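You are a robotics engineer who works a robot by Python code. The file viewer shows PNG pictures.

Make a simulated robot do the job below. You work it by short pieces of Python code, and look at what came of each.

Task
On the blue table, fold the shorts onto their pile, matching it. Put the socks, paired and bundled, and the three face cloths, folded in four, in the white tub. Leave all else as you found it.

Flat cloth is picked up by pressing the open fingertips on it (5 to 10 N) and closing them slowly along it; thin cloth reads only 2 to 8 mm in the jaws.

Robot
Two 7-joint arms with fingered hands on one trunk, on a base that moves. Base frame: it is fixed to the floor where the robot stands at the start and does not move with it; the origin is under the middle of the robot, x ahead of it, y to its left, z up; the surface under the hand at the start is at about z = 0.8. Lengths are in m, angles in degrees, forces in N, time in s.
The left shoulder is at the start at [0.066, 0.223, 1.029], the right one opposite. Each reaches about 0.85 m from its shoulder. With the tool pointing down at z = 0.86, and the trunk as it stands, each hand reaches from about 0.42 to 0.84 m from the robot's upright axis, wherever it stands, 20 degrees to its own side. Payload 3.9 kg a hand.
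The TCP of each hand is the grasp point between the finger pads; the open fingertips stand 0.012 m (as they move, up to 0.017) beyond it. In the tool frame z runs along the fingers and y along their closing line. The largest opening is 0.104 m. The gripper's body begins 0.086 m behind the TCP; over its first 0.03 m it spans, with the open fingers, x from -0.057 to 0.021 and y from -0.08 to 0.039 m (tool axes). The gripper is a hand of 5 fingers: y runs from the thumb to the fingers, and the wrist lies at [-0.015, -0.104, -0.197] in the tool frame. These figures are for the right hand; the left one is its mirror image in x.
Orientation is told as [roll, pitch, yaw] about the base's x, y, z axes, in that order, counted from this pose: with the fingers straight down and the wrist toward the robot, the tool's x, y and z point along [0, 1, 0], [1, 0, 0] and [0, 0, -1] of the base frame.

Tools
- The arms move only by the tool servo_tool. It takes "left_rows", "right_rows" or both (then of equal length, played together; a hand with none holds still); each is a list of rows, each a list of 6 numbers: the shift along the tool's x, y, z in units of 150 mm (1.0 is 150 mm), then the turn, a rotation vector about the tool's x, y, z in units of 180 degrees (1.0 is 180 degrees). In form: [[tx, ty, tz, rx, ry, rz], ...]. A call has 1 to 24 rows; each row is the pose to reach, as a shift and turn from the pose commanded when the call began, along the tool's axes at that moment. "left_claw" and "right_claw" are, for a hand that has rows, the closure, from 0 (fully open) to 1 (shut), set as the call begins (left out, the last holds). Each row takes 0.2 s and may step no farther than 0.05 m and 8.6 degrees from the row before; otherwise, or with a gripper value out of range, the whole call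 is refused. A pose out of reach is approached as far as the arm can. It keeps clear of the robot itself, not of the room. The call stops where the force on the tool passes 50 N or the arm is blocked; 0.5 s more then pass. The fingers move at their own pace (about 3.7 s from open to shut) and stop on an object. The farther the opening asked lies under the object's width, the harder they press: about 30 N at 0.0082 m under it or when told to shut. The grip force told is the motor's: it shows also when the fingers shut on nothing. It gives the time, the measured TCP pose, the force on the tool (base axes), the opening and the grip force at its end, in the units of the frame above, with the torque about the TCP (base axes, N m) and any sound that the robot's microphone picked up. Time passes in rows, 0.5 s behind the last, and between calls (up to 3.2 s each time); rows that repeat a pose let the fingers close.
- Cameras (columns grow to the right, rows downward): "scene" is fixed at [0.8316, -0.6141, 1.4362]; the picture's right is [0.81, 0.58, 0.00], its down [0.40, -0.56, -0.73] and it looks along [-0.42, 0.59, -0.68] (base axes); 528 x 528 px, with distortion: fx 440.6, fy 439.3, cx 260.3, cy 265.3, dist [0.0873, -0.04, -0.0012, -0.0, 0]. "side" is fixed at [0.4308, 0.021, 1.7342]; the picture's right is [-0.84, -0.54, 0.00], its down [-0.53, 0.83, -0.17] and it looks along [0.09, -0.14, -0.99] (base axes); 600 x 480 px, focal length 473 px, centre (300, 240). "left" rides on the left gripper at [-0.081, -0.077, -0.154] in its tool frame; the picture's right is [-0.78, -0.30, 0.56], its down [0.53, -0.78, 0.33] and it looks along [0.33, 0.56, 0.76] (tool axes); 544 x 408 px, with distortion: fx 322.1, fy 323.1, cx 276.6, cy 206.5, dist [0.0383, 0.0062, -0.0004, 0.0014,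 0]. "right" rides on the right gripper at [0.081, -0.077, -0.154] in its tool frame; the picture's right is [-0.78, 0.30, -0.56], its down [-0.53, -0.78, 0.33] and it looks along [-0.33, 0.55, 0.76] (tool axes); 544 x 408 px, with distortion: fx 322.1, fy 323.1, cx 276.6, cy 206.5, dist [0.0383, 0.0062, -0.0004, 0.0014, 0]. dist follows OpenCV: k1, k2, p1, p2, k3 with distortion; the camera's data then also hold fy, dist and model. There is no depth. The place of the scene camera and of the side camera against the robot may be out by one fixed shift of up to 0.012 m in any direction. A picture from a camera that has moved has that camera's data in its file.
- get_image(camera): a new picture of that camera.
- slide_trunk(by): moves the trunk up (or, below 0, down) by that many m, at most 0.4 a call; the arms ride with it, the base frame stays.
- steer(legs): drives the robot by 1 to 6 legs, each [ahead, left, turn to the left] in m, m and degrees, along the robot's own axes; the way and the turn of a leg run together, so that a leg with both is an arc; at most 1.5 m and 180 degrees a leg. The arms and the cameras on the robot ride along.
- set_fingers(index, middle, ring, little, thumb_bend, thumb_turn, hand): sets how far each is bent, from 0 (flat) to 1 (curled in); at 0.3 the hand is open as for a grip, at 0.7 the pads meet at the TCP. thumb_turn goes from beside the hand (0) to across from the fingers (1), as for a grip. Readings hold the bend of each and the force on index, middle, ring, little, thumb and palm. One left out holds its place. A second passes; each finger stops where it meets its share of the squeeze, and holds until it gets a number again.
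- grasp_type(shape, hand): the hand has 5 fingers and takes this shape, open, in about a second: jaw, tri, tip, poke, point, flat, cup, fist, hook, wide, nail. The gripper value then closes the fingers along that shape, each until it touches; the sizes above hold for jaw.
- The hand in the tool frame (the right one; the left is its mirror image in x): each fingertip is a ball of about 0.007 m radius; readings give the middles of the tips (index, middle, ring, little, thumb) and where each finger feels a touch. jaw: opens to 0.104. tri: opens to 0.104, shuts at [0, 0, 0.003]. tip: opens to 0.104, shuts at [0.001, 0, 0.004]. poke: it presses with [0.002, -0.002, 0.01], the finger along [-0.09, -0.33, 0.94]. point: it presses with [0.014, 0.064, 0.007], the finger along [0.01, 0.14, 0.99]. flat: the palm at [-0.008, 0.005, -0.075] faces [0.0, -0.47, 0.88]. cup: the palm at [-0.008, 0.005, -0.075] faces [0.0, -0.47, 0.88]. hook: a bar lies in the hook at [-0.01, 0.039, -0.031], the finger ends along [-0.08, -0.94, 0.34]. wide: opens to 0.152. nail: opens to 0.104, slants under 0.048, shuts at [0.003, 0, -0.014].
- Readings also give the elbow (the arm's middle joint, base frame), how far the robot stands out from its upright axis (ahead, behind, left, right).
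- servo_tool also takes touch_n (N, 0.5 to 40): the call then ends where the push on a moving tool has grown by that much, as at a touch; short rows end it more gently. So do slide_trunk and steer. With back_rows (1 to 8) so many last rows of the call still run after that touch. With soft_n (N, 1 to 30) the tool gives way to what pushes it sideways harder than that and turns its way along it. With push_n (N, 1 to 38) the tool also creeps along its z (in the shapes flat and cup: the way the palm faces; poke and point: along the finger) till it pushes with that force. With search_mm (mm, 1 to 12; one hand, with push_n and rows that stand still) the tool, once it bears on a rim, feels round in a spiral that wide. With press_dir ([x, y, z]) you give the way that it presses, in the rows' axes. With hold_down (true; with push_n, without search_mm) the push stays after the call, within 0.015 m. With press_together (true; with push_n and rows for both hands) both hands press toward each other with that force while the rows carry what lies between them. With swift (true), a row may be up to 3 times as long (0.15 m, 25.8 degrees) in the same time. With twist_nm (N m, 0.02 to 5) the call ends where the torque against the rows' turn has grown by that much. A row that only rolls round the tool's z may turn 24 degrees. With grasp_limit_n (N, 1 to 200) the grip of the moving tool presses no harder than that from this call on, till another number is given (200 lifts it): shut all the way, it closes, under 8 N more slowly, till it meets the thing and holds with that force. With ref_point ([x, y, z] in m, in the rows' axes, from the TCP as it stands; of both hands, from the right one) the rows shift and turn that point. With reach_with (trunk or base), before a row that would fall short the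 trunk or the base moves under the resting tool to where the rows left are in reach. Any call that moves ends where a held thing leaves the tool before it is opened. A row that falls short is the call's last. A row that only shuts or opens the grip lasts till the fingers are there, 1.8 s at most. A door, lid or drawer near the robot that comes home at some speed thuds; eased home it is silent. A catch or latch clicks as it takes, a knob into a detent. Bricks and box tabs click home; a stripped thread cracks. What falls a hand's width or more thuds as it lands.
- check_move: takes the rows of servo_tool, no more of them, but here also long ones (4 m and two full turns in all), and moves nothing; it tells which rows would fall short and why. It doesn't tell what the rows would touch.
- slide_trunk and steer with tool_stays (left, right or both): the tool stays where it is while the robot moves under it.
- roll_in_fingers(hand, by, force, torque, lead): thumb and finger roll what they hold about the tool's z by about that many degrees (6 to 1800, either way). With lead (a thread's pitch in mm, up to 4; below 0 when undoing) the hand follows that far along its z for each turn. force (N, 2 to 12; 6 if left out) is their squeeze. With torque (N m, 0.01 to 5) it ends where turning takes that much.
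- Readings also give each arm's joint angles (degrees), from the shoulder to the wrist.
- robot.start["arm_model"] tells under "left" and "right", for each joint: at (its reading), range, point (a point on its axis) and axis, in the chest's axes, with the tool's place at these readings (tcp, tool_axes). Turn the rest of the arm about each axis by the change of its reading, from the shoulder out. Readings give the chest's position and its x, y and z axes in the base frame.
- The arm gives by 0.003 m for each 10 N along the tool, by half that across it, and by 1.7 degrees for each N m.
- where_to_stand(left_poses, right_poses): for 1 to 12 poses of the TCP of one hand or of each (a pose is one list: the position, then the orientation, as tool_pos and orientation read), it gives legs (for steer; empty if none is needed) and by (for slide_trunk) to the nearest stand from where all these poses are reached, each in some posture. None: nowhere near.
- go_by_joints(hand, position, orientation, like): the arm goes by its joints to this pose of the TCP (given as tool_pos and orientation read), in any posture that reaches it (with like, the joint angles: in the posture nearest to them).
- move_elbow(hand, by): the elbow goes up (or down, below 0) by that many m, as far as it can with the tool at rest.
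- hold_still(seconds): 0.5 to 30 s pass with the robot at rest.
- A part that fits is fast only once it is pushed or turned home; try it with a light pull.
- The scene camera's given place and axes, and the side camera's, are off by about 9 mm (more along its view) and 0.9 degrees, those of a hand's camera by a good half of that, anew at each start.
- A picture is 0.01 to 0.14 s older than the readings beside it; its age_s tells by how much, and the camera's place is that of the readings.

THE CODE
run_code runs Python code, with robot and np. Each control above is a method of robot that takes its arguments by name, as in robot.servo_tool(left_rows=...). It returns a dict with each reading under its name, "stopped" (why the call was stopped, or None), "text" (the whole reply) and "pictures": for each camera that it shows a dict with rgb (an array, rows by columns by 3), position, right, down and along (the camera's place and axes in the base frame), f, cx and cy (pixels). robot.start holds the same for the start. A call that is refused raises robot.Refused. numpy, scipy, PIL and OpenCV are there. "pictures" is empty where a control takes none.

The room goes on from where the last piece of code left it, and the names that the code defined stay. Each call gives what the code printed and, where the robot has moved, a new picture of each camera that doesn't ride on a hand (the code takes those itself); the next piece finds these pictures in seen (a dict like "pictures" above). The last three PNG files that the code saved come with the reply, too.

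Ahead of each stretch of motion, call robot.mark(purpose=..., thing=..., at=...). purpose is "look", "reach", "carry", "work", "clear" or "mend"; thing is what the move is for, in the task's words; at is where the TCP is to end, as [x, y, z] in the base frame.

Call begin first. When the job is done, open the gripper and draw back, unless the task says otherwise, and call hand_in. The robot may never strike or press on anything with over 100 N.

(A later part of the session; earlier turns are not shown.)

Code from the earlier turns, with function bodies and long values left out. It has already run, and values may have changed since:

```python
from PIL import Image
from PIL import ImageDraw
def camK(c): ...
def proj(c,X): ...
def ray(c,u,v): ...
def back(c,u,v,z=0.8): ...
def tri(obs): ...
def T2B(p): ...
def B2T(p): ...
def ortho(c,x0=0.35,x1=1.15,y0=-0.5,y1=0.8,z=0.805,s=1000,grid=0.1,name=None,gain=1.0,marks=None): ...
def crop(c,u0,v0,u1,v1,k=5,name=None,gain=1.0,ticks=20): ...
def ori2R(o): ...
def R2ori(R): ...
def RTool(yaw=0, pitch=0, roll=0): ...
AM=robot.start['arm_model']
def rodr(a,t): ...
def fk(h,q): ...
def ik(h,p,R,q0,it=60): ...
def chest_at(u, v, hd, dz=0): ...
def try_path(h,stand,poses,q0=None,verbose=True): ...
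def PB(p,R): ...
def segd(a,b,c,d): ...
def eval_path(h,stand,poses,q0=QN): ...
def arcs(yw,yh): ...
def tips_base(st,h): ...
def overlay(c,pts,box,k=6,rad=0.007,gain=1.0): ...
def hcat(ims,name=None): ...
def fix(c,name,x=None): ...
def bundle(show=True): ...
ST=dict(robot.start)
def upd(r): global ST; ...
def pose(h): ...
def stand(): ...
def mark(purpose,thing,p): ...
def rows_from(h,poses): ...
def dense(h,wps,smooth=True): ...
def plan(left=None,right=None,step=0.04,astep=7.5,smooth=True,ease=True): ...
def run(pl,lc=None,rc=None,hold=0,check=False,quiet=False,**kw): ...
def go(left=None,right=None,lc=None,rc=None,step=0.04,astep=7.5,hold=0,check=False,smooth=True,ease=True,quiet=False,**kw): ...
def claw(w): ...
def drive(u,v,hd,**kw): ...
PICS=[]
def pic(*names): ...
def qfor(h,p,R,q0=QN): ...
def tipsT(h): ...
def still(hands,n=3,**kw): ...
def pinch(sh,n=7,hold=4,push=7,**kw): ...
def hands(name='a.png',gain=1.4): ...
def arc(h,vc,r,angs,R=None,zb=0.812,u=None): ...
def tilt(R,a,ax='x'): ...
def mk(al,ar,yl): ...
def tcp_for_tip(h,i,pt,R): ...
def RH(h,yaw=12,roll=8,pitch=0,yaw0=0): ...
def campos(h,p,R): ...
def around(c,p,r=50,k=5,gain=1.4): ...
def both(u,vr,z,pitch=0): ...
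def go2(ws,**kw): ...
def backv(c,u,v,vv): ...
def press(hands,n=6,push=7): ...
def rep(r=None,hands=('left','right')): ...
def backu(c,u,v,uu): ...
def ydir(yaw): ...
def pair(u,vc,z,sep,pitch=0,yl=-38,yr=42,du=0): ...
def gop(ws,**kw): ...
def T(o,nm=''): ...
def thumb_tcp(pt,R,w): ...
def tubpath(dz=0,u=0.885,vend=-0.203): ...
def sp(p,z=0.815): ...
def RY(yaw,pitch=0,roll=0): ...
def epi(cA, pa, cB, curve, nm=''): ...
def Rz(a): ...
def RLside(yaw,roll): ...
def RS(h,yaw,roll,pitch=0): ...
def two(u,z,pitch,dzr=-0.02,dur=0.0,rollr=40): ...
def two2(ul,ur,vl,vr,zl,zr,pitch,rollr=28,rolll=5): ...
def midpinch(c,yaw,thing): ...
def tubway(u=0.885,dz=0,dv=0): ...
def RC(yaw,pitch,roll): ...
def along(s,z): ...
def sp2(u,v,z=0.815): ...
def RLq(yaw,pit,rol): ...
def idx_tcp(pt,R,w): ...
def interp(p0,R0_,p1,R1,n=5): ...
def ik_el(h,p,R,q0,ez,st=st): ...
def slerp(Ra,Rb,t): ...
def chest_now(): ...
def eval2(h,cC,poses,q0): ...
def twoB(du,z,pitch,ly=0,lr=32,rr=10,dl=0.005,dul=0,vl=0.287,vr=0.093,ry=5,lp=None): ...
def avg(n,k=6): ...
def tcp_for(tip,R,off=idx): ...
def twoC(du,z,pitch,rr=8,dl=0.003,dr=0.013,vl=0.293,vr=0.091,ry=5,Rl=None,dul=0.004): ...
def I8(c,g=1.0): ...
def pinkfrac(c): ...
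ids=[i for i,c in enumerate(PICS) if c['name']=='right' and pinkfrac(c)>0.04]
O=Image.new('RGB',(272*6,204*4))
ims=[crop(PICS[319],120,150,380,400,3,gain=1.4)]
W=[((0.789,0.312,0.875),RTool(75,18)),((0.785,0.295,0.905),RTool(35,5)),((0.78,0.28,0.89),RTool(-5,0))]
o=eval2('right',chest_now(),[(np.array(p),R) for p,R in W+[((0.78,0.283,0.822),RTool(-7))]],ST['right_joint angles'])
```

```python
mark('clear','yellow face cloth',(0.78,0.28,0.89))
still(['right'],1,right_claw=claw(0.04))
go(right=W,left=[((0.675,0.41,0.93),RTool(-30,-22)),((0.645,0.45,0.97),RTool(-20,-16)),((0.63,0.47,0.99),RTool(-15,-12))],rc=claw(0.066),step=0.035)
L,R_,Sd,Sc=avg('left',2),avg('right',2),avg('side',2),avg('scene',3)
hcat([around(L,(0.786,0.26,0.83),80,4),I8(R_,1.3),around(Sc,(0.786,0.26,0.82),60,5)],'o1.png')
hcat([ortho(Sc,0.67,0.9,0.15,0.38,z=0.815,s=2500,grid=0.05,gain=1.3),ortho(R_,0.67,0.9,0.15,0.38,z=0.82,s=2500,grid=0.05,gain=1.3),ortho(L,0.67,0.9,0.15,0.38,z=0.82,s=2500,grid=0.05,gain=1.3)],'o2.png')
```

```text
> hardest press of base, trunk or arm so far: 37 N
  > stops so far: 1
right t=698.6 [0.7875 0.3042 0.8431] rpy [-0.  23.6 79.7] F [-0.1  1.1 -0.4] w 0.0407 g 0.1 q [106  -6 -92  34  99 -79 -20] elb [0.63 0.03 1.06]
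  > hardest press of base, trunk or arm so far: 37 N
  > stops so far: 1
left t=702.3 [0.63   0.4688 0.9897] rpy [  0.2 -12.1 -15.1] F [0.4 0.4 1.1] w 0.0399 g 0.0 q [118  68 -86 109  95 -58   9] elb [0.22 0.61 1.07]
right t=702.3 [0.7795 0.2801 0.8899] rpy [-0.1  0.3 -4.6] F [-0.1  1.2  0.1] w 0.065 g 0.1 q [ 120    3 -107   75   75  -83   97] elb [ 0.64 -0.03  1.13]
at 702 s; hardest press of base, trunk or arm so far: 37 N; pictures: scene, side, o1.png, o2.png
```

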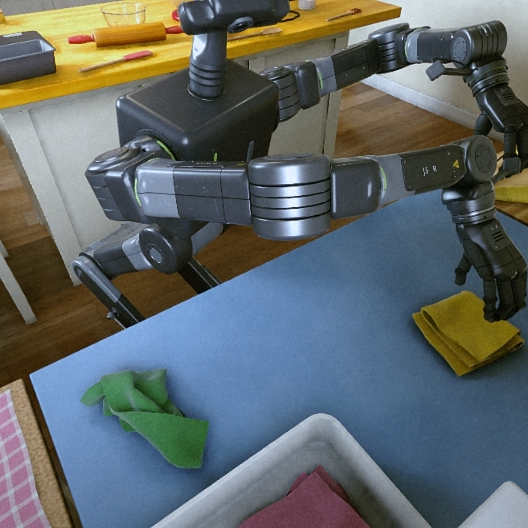

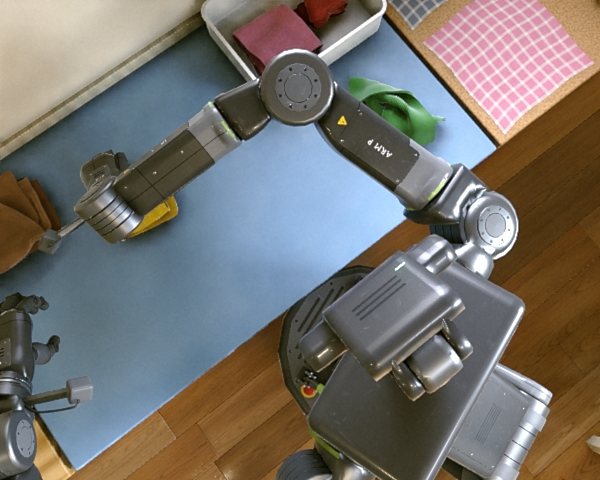

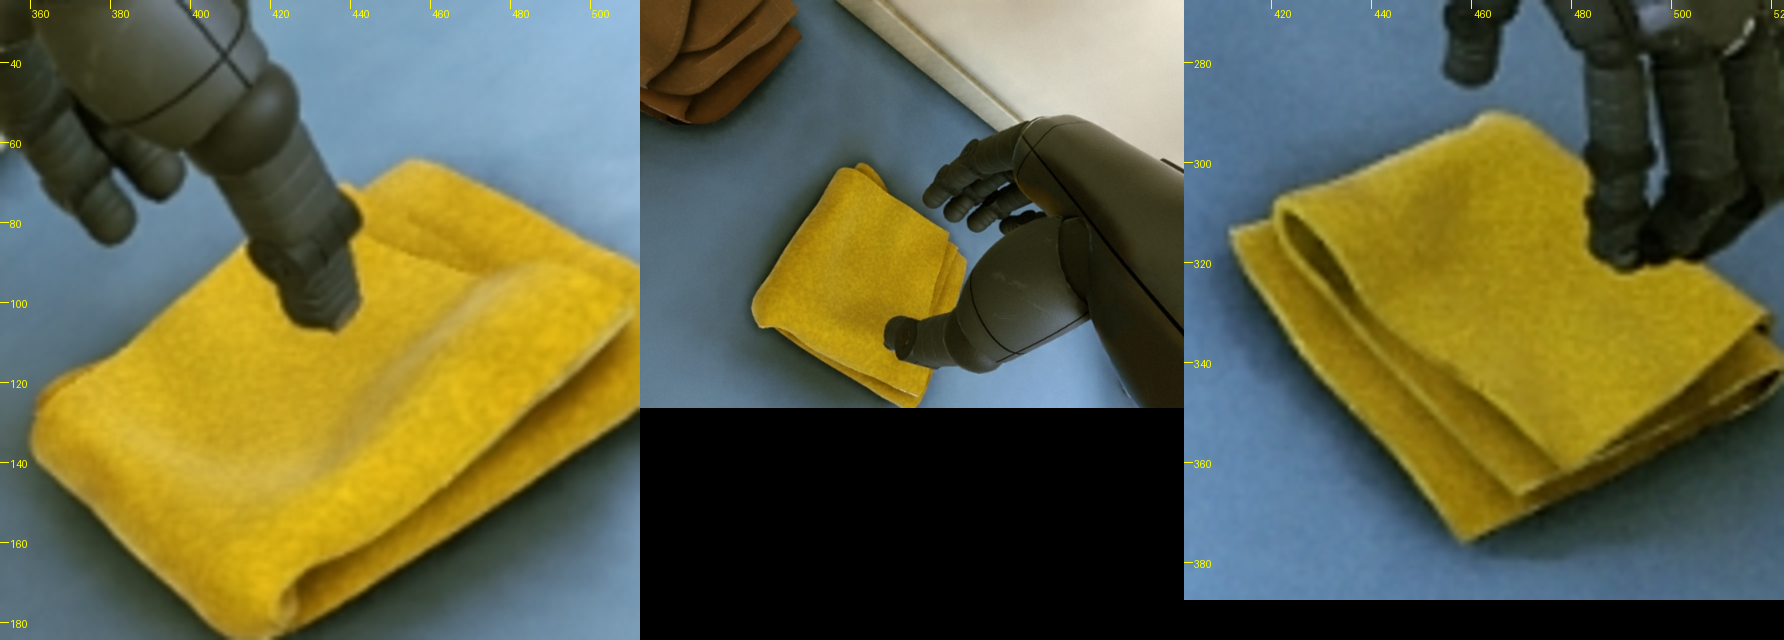

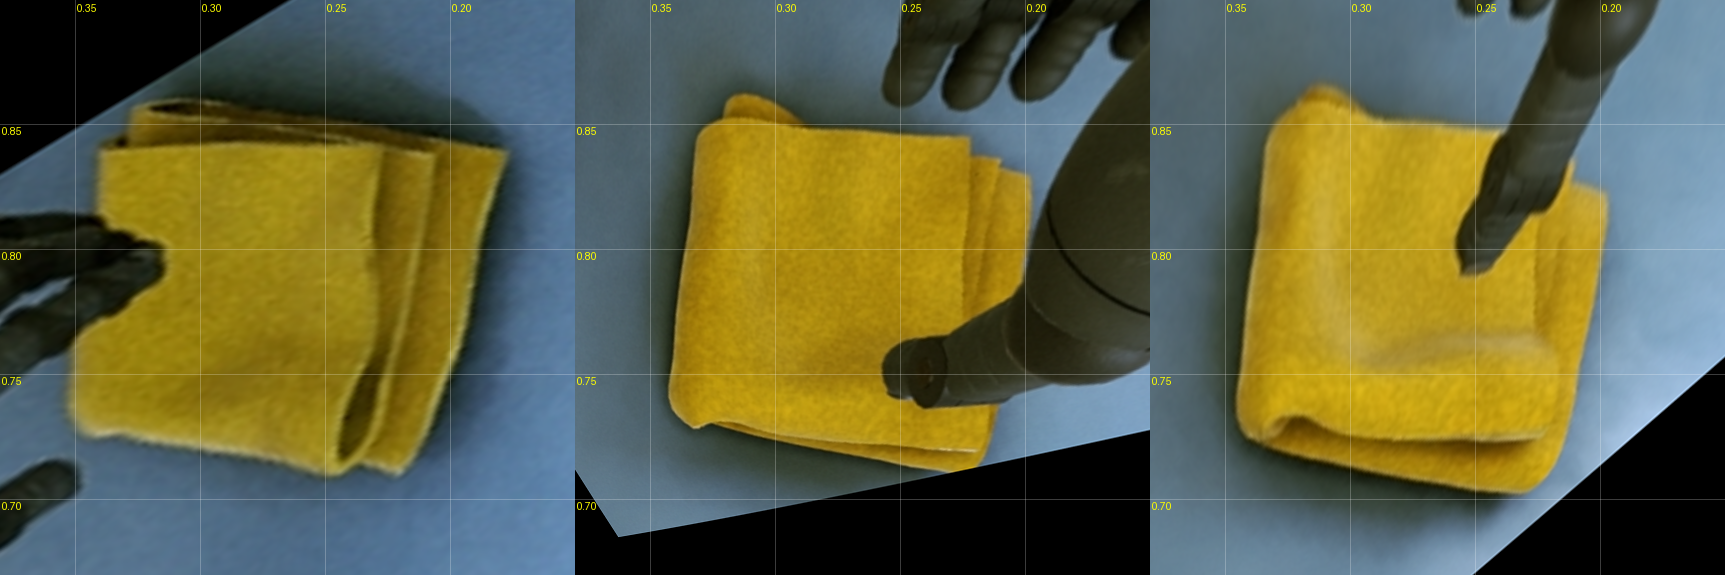

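```python
mark('reach','yellow face cloth',(0.783,0.279,0.822))
go(right=[((0.783,0.279,0.829),RTool(-6))],step=0.02,quiet=True)
press(['right'],5,9)
pinch({'right':(0,0,0)},n=1,hold=1,push=9)
print(np.round(tipsT('right'),4))
L,R_,Sd,Sc=avg('left',2),avg('right',2),avg('side',2),avg('scene',3)
hcat([around(L,(0.786,0.26,0.83),80,4),I8(R_,1.3),around(Sc,(0.786,0.26,0.82),60,5)],'o1.png')
```

```text
> hardest press of base, trunk or arm so far: 37 N
  > stops so far: 1
right t=705.0 [0.7833 0.2791 0.8241] rpy [ 0.  -0.3 -6.1] F [-0.8 -0.2  7.7] w 0.0692 g 0.7 q [ 114    2 -111   75   71  -80  103] elb [ 0.65 -0.02  1.1 ]
  > hardest press of base, trunk or arm so far: 37 N
  > stops so far: 1
right t=706.1 [0.7854 0.2787 0.8234] rpy [-0.  -0.8 -6.1] F [2.4 0.5 8.3] w 0.0239 g 30.6 q [ 114    2 -111   75   70  -80  103] elb [ 0.65 -0.02  1.1 ]
[[0.804  0.2824 0.8211]
 [0.8029 0.2658 0.8206]
 [0.8007 0.2499 0.8224]
 [0.7974 0.2347 0.8354]
 [0.7783 0.2817 0.8236]]
at 707 s; hardest press of base, trunk or arm so far: 37 N; pictures: scene, side, o1.png
```

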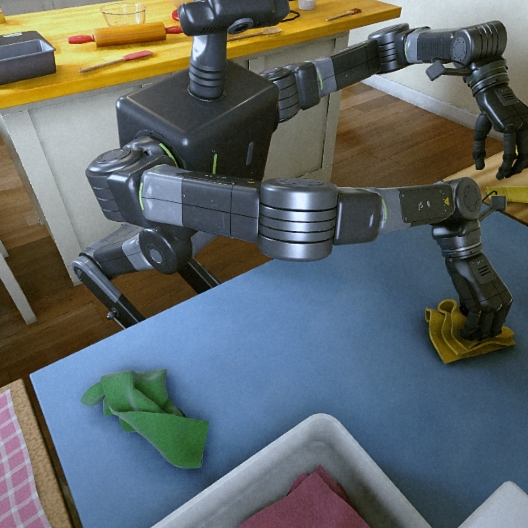

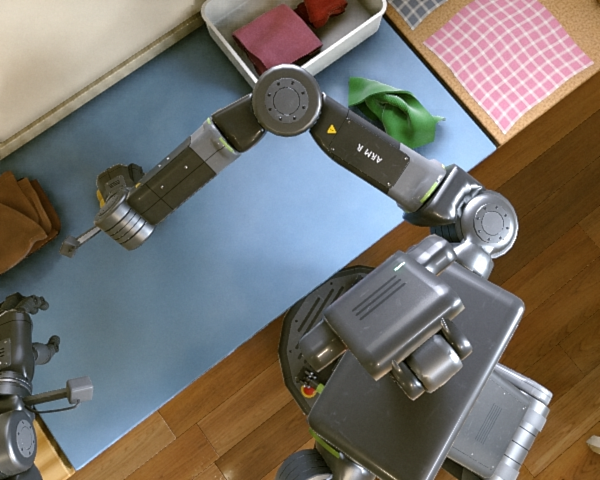

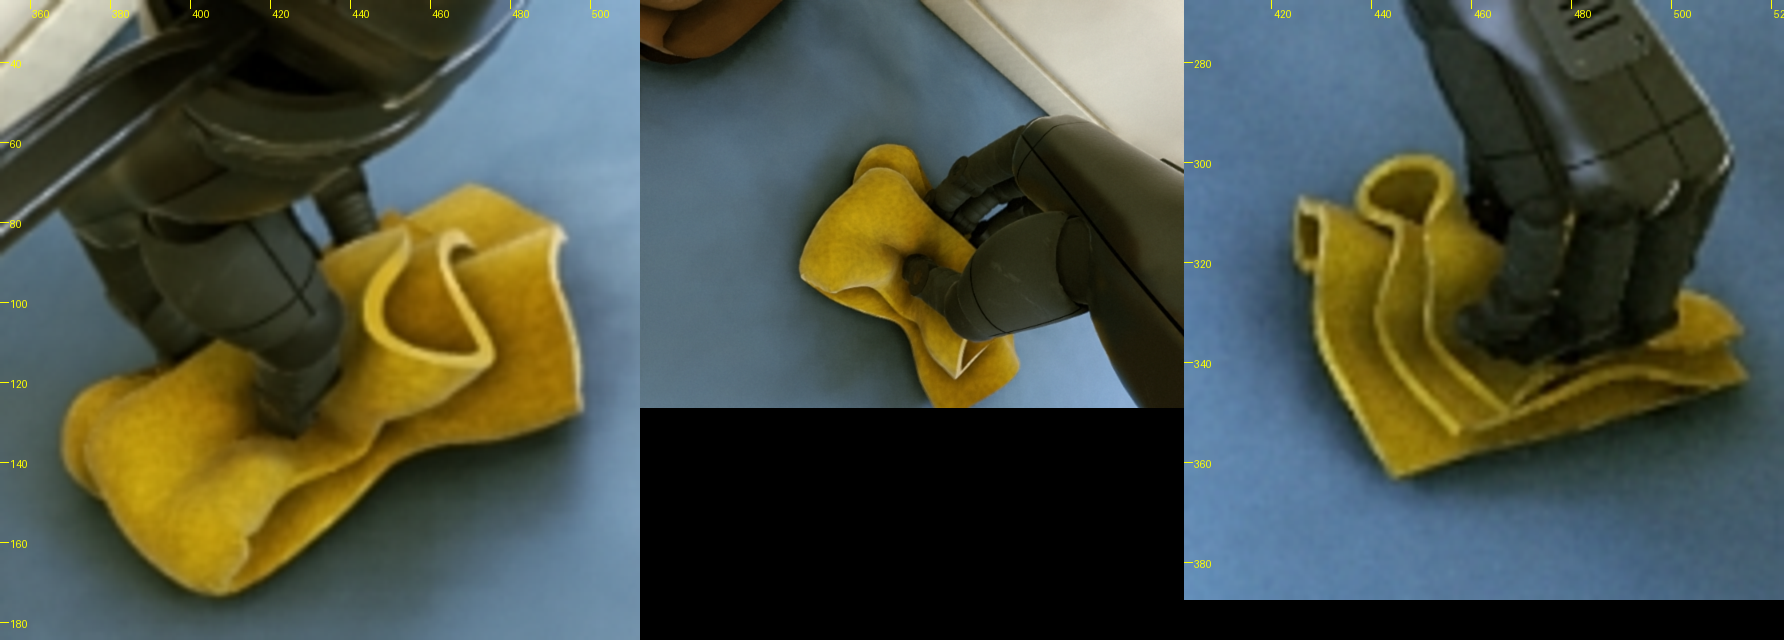

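```python
mark('carry','yellow face cloth',(0.888,-0.158,0.855))
go(right=[((0.785,0.277,0.86),RTool(-6)),((0.786,0.24,0.925),RTool(-5))],step=0.022)
print(np.round(tipsT('right'),4))
L,R_,Sd,Sc=pic('left','right','side','scene')
hcat([I8(L,1.3),I8(R_,1.3),around(Sc,(0.786,0.22,0.9),60,5)],'o1.png')
```

```text
> hardest press of base, trunk or arm so far: 37 N
  > stops so far: 1
right t=708.5 [0.7847 0.2402 0.9203] rpy [ 0.1  0.5 -5. ] F [ 0.   1.1 -0.7] w 0.0034 g 30.1 q [ 124   10 -106   82   77  -85   96] elb [ 0.64 -0.07  1.15]
[[0.7985 0.2446 0.9157]
 [0.7924 0.2283 0.9155]
 [0.7863 0.2123 0.92  ]
 [0.786  0.1969 0.9316]
 [0.7761 0.248  0.9185]]
at 709 s; hardest press of base, trunk or arm so far: 37 N; pictures: scene, side, o1.png
```

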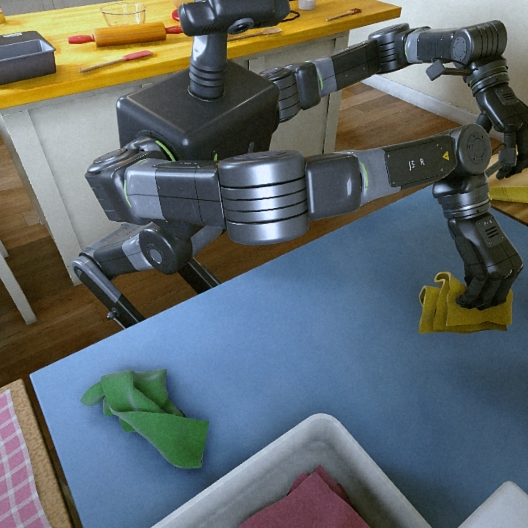

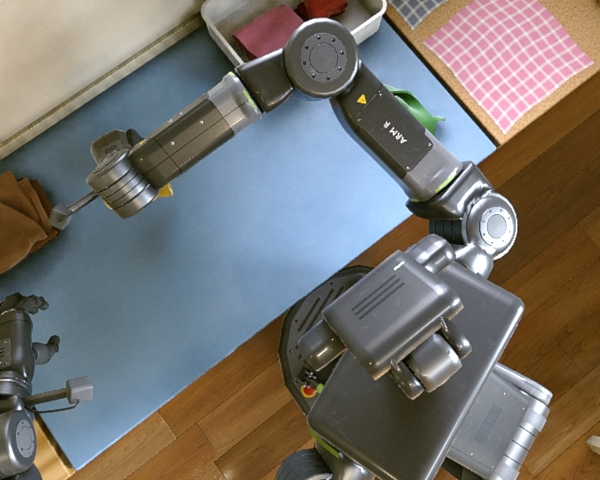

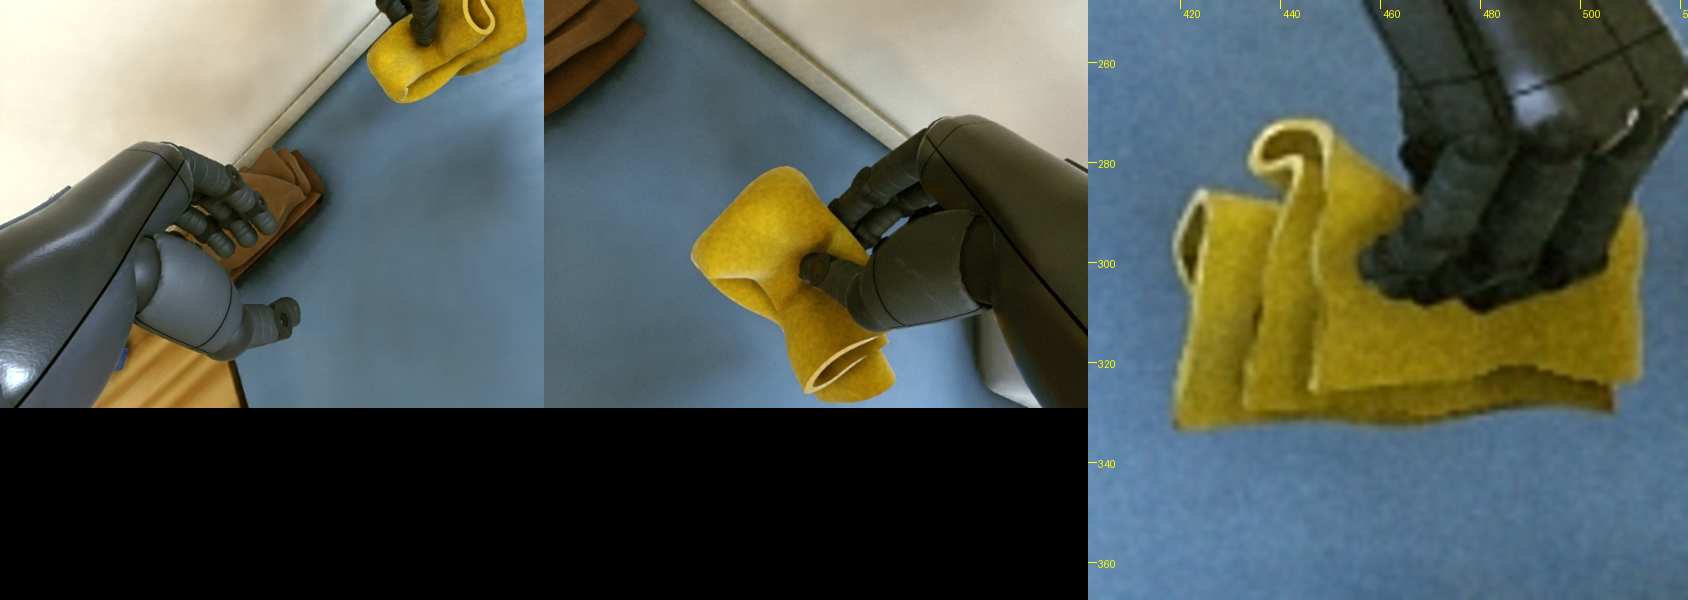

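```python
L,R_,Sd,Sc=avg('left',3),avg('right',3),avg('side',3),avg('scene',3)
hcat([crop(L,355,0,544,115,5,gain=1.4),crop(R_,135,155,365,408,3,gain=1.4)],'o1.png')
crop(Sc,405,260,525,345,8,name='o2.png',gain=1.5)
ortho(Sd,0.74,1.04,-0.39,-0.03,z=0.825,s=2000,grid=0.05,gain=1.2,name='o3.png')
print(pose('right')[0])
```

```text
[0.78466786 0.24016451 0.9203    ]
at 709 s; hardest press of base, trunk or arm so far: 37 N; pictures: o1.png, o2.png, o3.png
```

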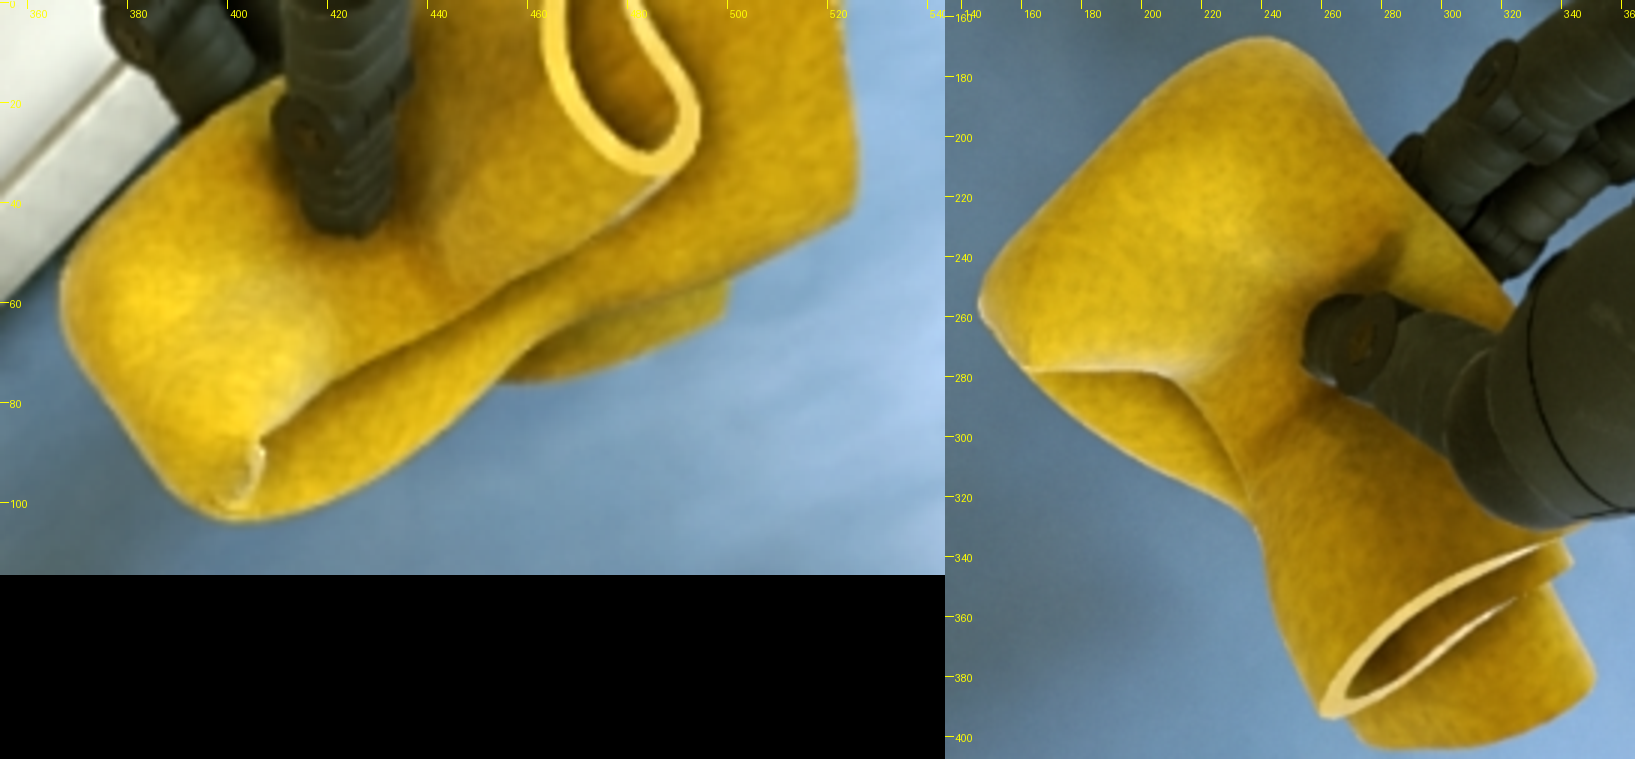

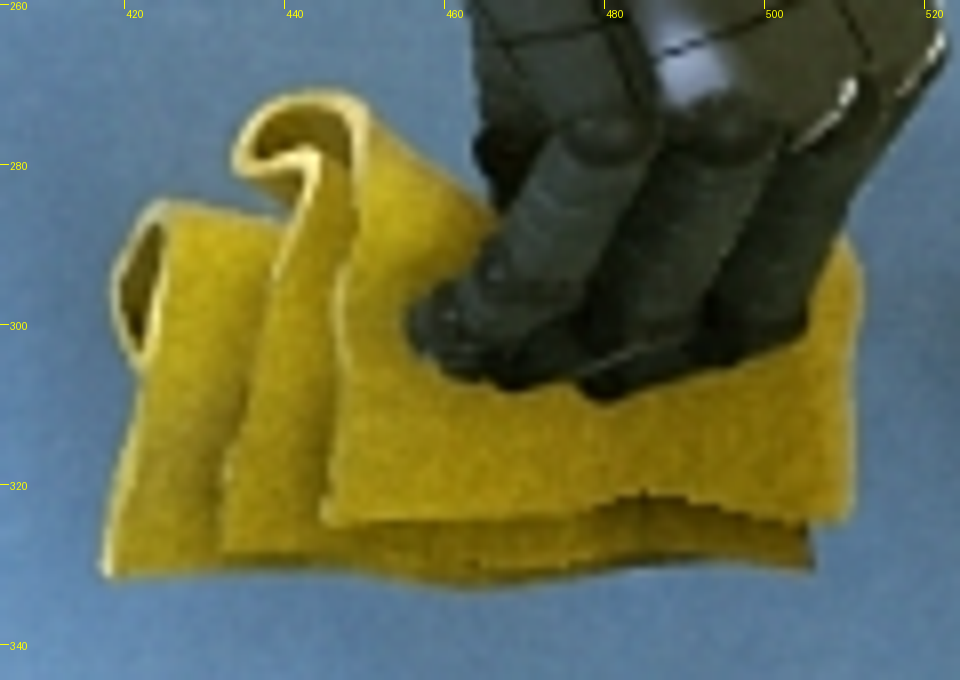

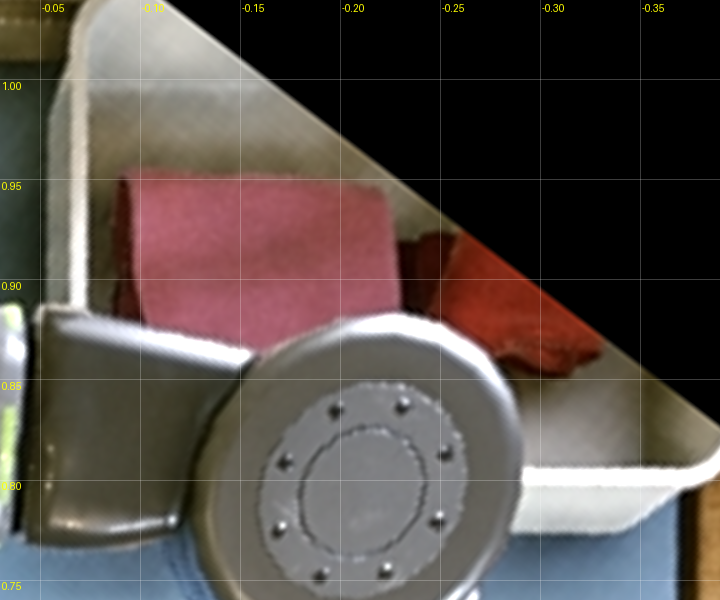

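```python
p0=pose('right')[0]
for nm,ob in [('far-right bottom',[(L,499,62),(Sc,418,332)]),('near-right bottom',[(L,525,41),(Sc,422,305)]),('near-left',[(L,400,100),(R_,160,277)]),('top near-right',[(L,487,33),(R_,262,392),(Sc,434,280)])]:
    q=T(ob,nm);print('   rel',np.round(q-p0,3))
for z in (0.875,0.885,0.895): print(z,[np.round(B2T(back(Sc,a,b,z))-p0,3).tolist() for a,b in [(446,325),(510,324),(506,331),(464,333)]])
```

```text
far-right bottom [0.757 0.188 0.832] [[10.3, -1.6], [5.5, 0.4]]
   rel [-0.027 -0.052 -0.088]
near-right bottom [0.731 0.199 0.871] [[-3.9, 0.7], [-1.7, -0.2]]
   rel [-0.054 -0.041 -0.049]
near-left [0.758 0.297 0.897] [[4.9, -3.6], [-8.2, -7.1]]
   rel [-0.027  0.057 -0.023]
top near-right [0.724 0.229 0.91 ] [[4.6, 0.6], [1.7, -5.4], [1.0, -0.9]]
   rel [-0.06  -0.012 -0.01 ]
0.875 [[-0.001, -0.046, -0.045], [0.055, 0.036, -0.045], [0.059, 0.018, -0.045], [0.025, -0.037, -0.045]]
0.885 [[0.003, -0.055, -0.035], [0.057, 0.026, -0.035], [0.062, 0.008, -0.035], [0.029, -0.046, -0.035]]
0.895 [[0.007, -0.064, -0.025], [0.06, 0.015, -0.025], [0.065, -0.002, -0.025], [0.032, -0.055, -0.025]]
at 709 s; hardest press of base, trunk or arm so far: 37 N; pictures: none, as the robot has not moved
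```

```python
W=[((0.79,0.09,0.96),RTool(3,-6)),((0.81,-0.07,0.966),RTool(11,-18)),((0.843,-0.156,0.935),RTool(15,-26))]
W2=[((0.845,-0.157,0.888),RTool(15,-26)),((0.868,-0.157,0.877),RTool(15,-21)),((0.888,-0.157,0.864),RTool(15,-12)),((0.896,-0.157,0.852),RTool(14,-3))]
o=eval2('right',chest_now(),[(np.array(p),R) for p,R in W+W2],ST['right_joint angles']);print(o[0],[np.round(a[3],2).tolist() for a in o[1]])
if o[0]>3:
    mark('carry','yellow face cloth',W2[-1][0])
    go(right=W,step=0.035)
    R_,Sd,Sc=pic('right','side','scene')
    hcat([I8(R_,1.3),around(Sc,(0.86,-0.156,0.88),90,3),ortho(Sd,0.70,1.04,-0.39,-0.0,z=0.87,s=1500,grid=0.05,gain=1.2)],'o1.png')
```

```text
17.878657995606858 [[0.64, -0.23, 1.13], [0.55, -0.39, 1.06], [0.47, -0.44, 1.04], [0.46, -0.44, 1.04], [0.49, -0.42, 1.03], [0.52, -0.41, 1.02], [0.55, -0.39, 1.01]]
  > hardest press of base, trunk or arm so far: 37 N
  > stops so far: 1
right t=712.8 [ 0.8431 -0.1556  0.9352] rpy [  0.  -25.7  14.9] F [ 0.3  1.  -0.5] w 0.0 g 30.5 q [ 132   92 -112  123   50  -49   51] elb [ 0.47 -0.44  1.03]
at 713 s; hardest press of base, trunk or arm so far: 37 N; pictures: scene, side, o1.png
```

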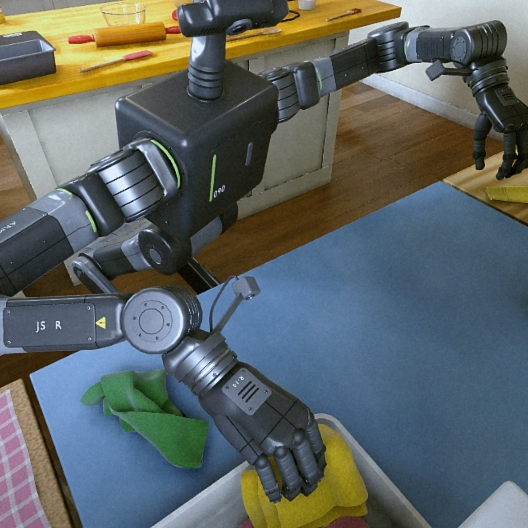

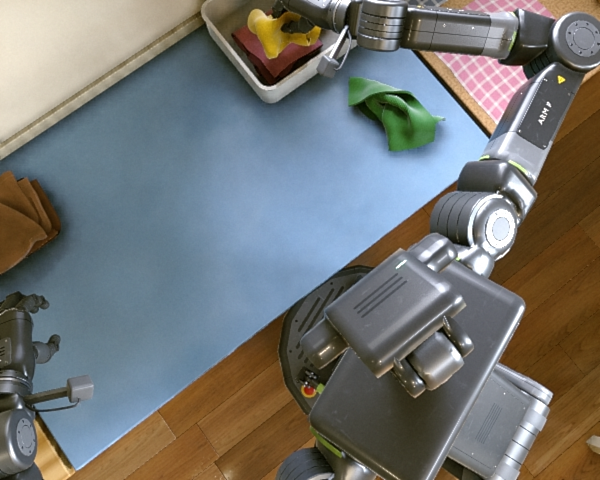

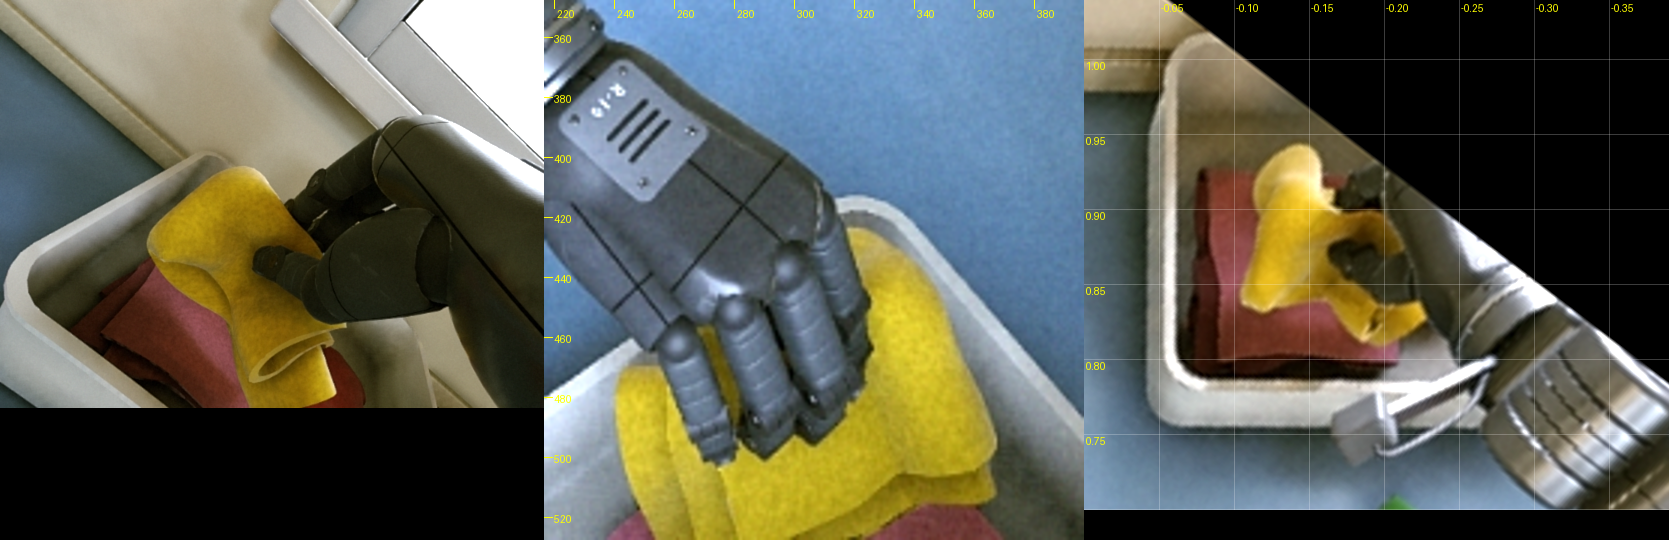

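```python
go(right=W2,step=0.012,astep=4)
R_,Sd,Sc=pic('right','side','scene')
hcat([I8(R_,1.3),around(Sc,(0.88,-0.156,0.86),90,3),ortho(Sd,0.70,1.04,-0.39,-0.0,z=0.84,s=1500,grid=0.05,gain=1.2)],'o1.png')
```

```text
> hardest press of base, trunk or arm so far: 37 N
  > stops so far: 1
right t=715.6 [ 0.8962 -0.156   0.8556] rpy [ 0.2 -3.3 13.9] F [-0.2  1.   6. ] w 0.0 g 29.9 q [ 129   72 -122   98   74  -50   38] elb [ 0.55 -0.39  1.08]
at 716 s; hardest press of base, trunk or arm so far: 37 N; pictures: scene, side, o1.png
```

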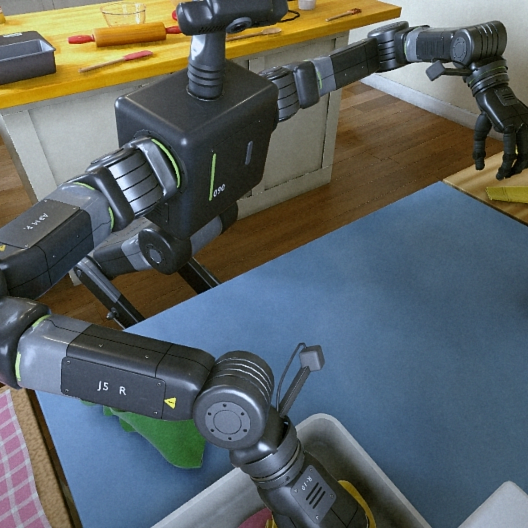

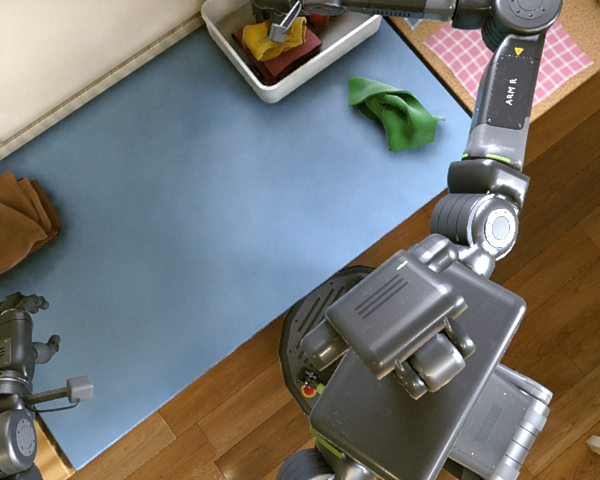

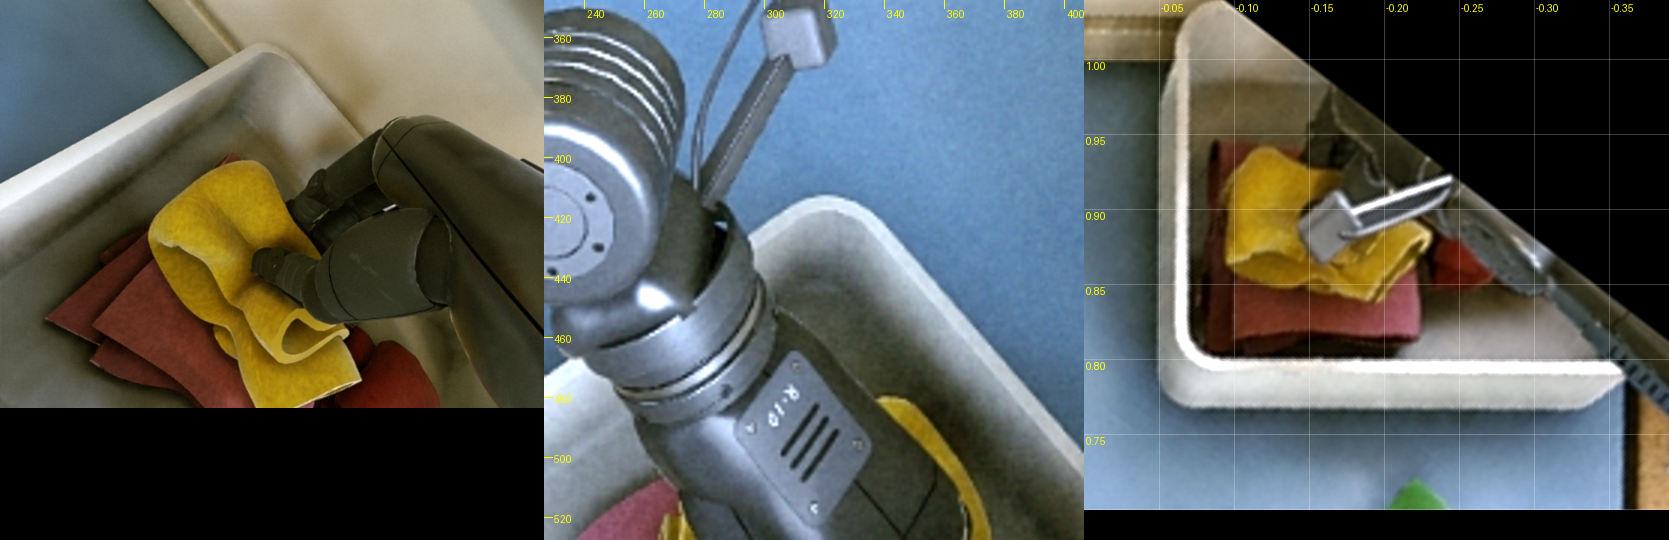

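```python
mark('mend','yellow face cloth',(0.914,-0.157,0.908))
go(right=[((0.897,-0.157,0.89),RTool(14,-2)),((0.914,-0.157,0.908),RTool(14,0))],step=0.014,touch_n=None) if False else go(right=[((0.897,-0.157,0.89),RTool(14,-2)),((0.914,-0.157,0.908),RTool(14,0))],step=0.014)
R_,Sd,Sc=avg('right',2),avg('side',2),avg('scene',2)
hcat([I8(R_,1.4),around(Sc,(0.88,-0.156,0.86),90,3),ortho(Sd,0.70,1.04,-0.39,-0.0,z=0.86,s=1500,grid=0.05,gain=1.2)],'o1.png')
```

```text
> hardest press of base, trunk or arm so far: 37 N
  > stops so far: 1
right t=718.1 [ 0.9138 -0.1577  0.9033] rpy [-0.2 -0.1 14.1] F [ 0.   0.9 -0.5] w 0.0 g 30.3 q [ 131   68 -118   89   83  -57   29] elb [ 0.56 -0.37  1.09]
at 718 s; hardest press of base, trunk or arm so far: 37 N; pictures: scene, side, o1.png
```

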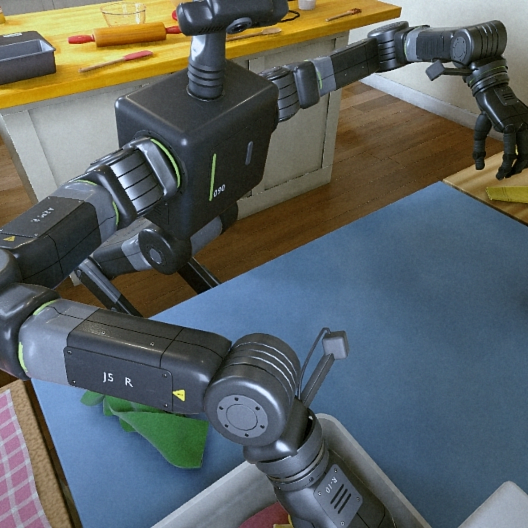

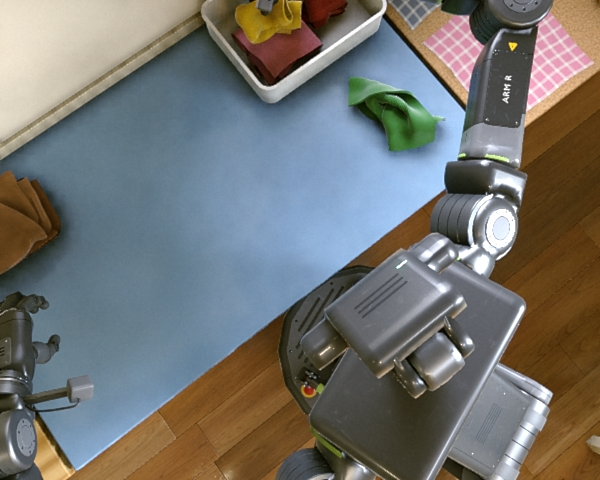

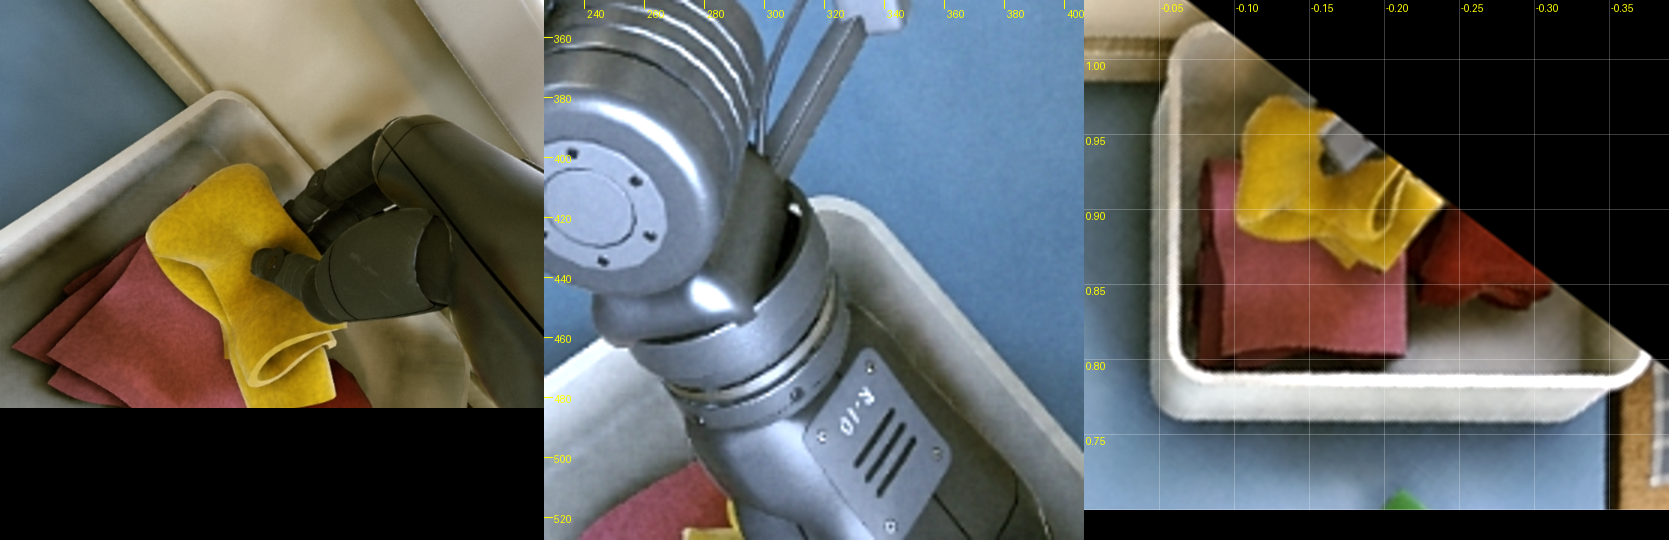

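```python
mark('mend','yellow face cloth',(0.927,-0.157,0.932))
go(right=[((0.918,-0.157,0.928),RTool(14,-10)),((0.927,-0.157,0.932),RTool(14,-21))],step=0.012,astep=5)
R_,Sd,Sc=avg('right',2),avg('side',2),avg('scene',2)
hcat([I8(R_,1.4),around(Sc,(0.88,-0.156,0.86),90,3),ortho(Sd,0.70,1.04,-0.39,-0.0,z=0.86,s=1500,grid=0.05,gain=1.2)],'o1.png')
```

```text
> hardest press of base, trunk or arm so far: 37 N
  > stops so far: 1
right t=720.3 [ 0.9273 -0.1576  0.9328] rpy [  0.2 -20.5  14.1] F [-0.4  1.  -0.9] w 0.0 g 29.8 q [ 134   77 -119  101   62  -43   44] elb [ 0.53 -0.4   1.07]
at 721 s; hardest press of base, trunk or arm so far: 37 N; pictures: scene, side, o1.png
```

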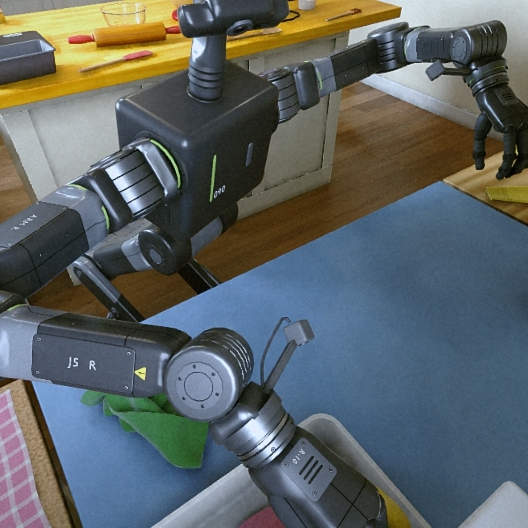

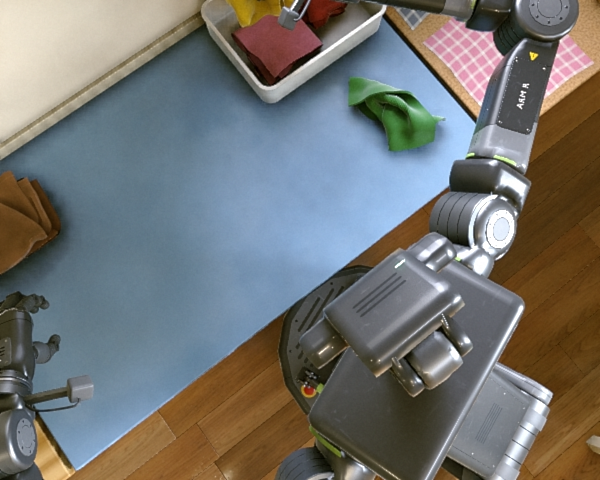

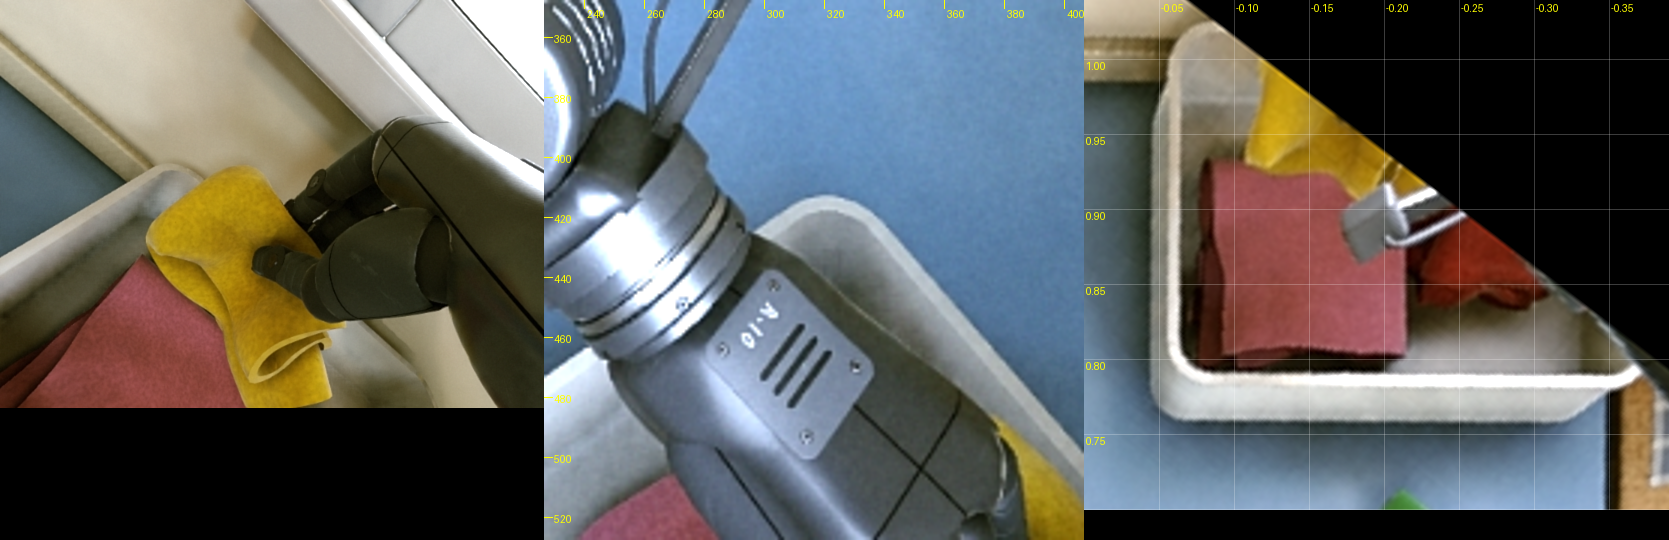

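```python
W2=[((0.927,-0.157,0.914),RTool(14,-21)),((0.908,-0.157,0.902),RTool(14,-14)),((0.884,-0.157,0.889),RTool(14,-4)),((0.867,-0.157,0.874),RTool(14,4)),((0.867,-0.157,0.856),RTool(14,3))]
mark('carry','yellow face cloth',W2[-1][0])
go(right=W2,step=0.011,astep=4)
R_,Sd,Sc=avg('right',2),avg('side',2),avg('scene',2)
hcat([I8(R_,1.4),around(Sc,(0.88,-0.156,0.86),90,3),ortho(Sd,0.70,1.04,-0.39,-0.0,z=0.84,s=1500,grid=0.05,gain=1.2)],'o1.png')
```

```text
> hardest press of base, trunk or arm so far: 37 N
  > stops so far: 1
right t=723.5 [ 0.8676 -0.1571  0.8576] rpy [-0.1  3.2 14. ] F [-0.2  1.3  2.5] w 0.0 g 29.5 q [ 130   73 -121   99   79  -57   36] elb [ 0.55 -0.39  1.08]
at 724 s; hardest press of base, trunk or arm so far: 37 N; pictures: scene, side, o1.png
```

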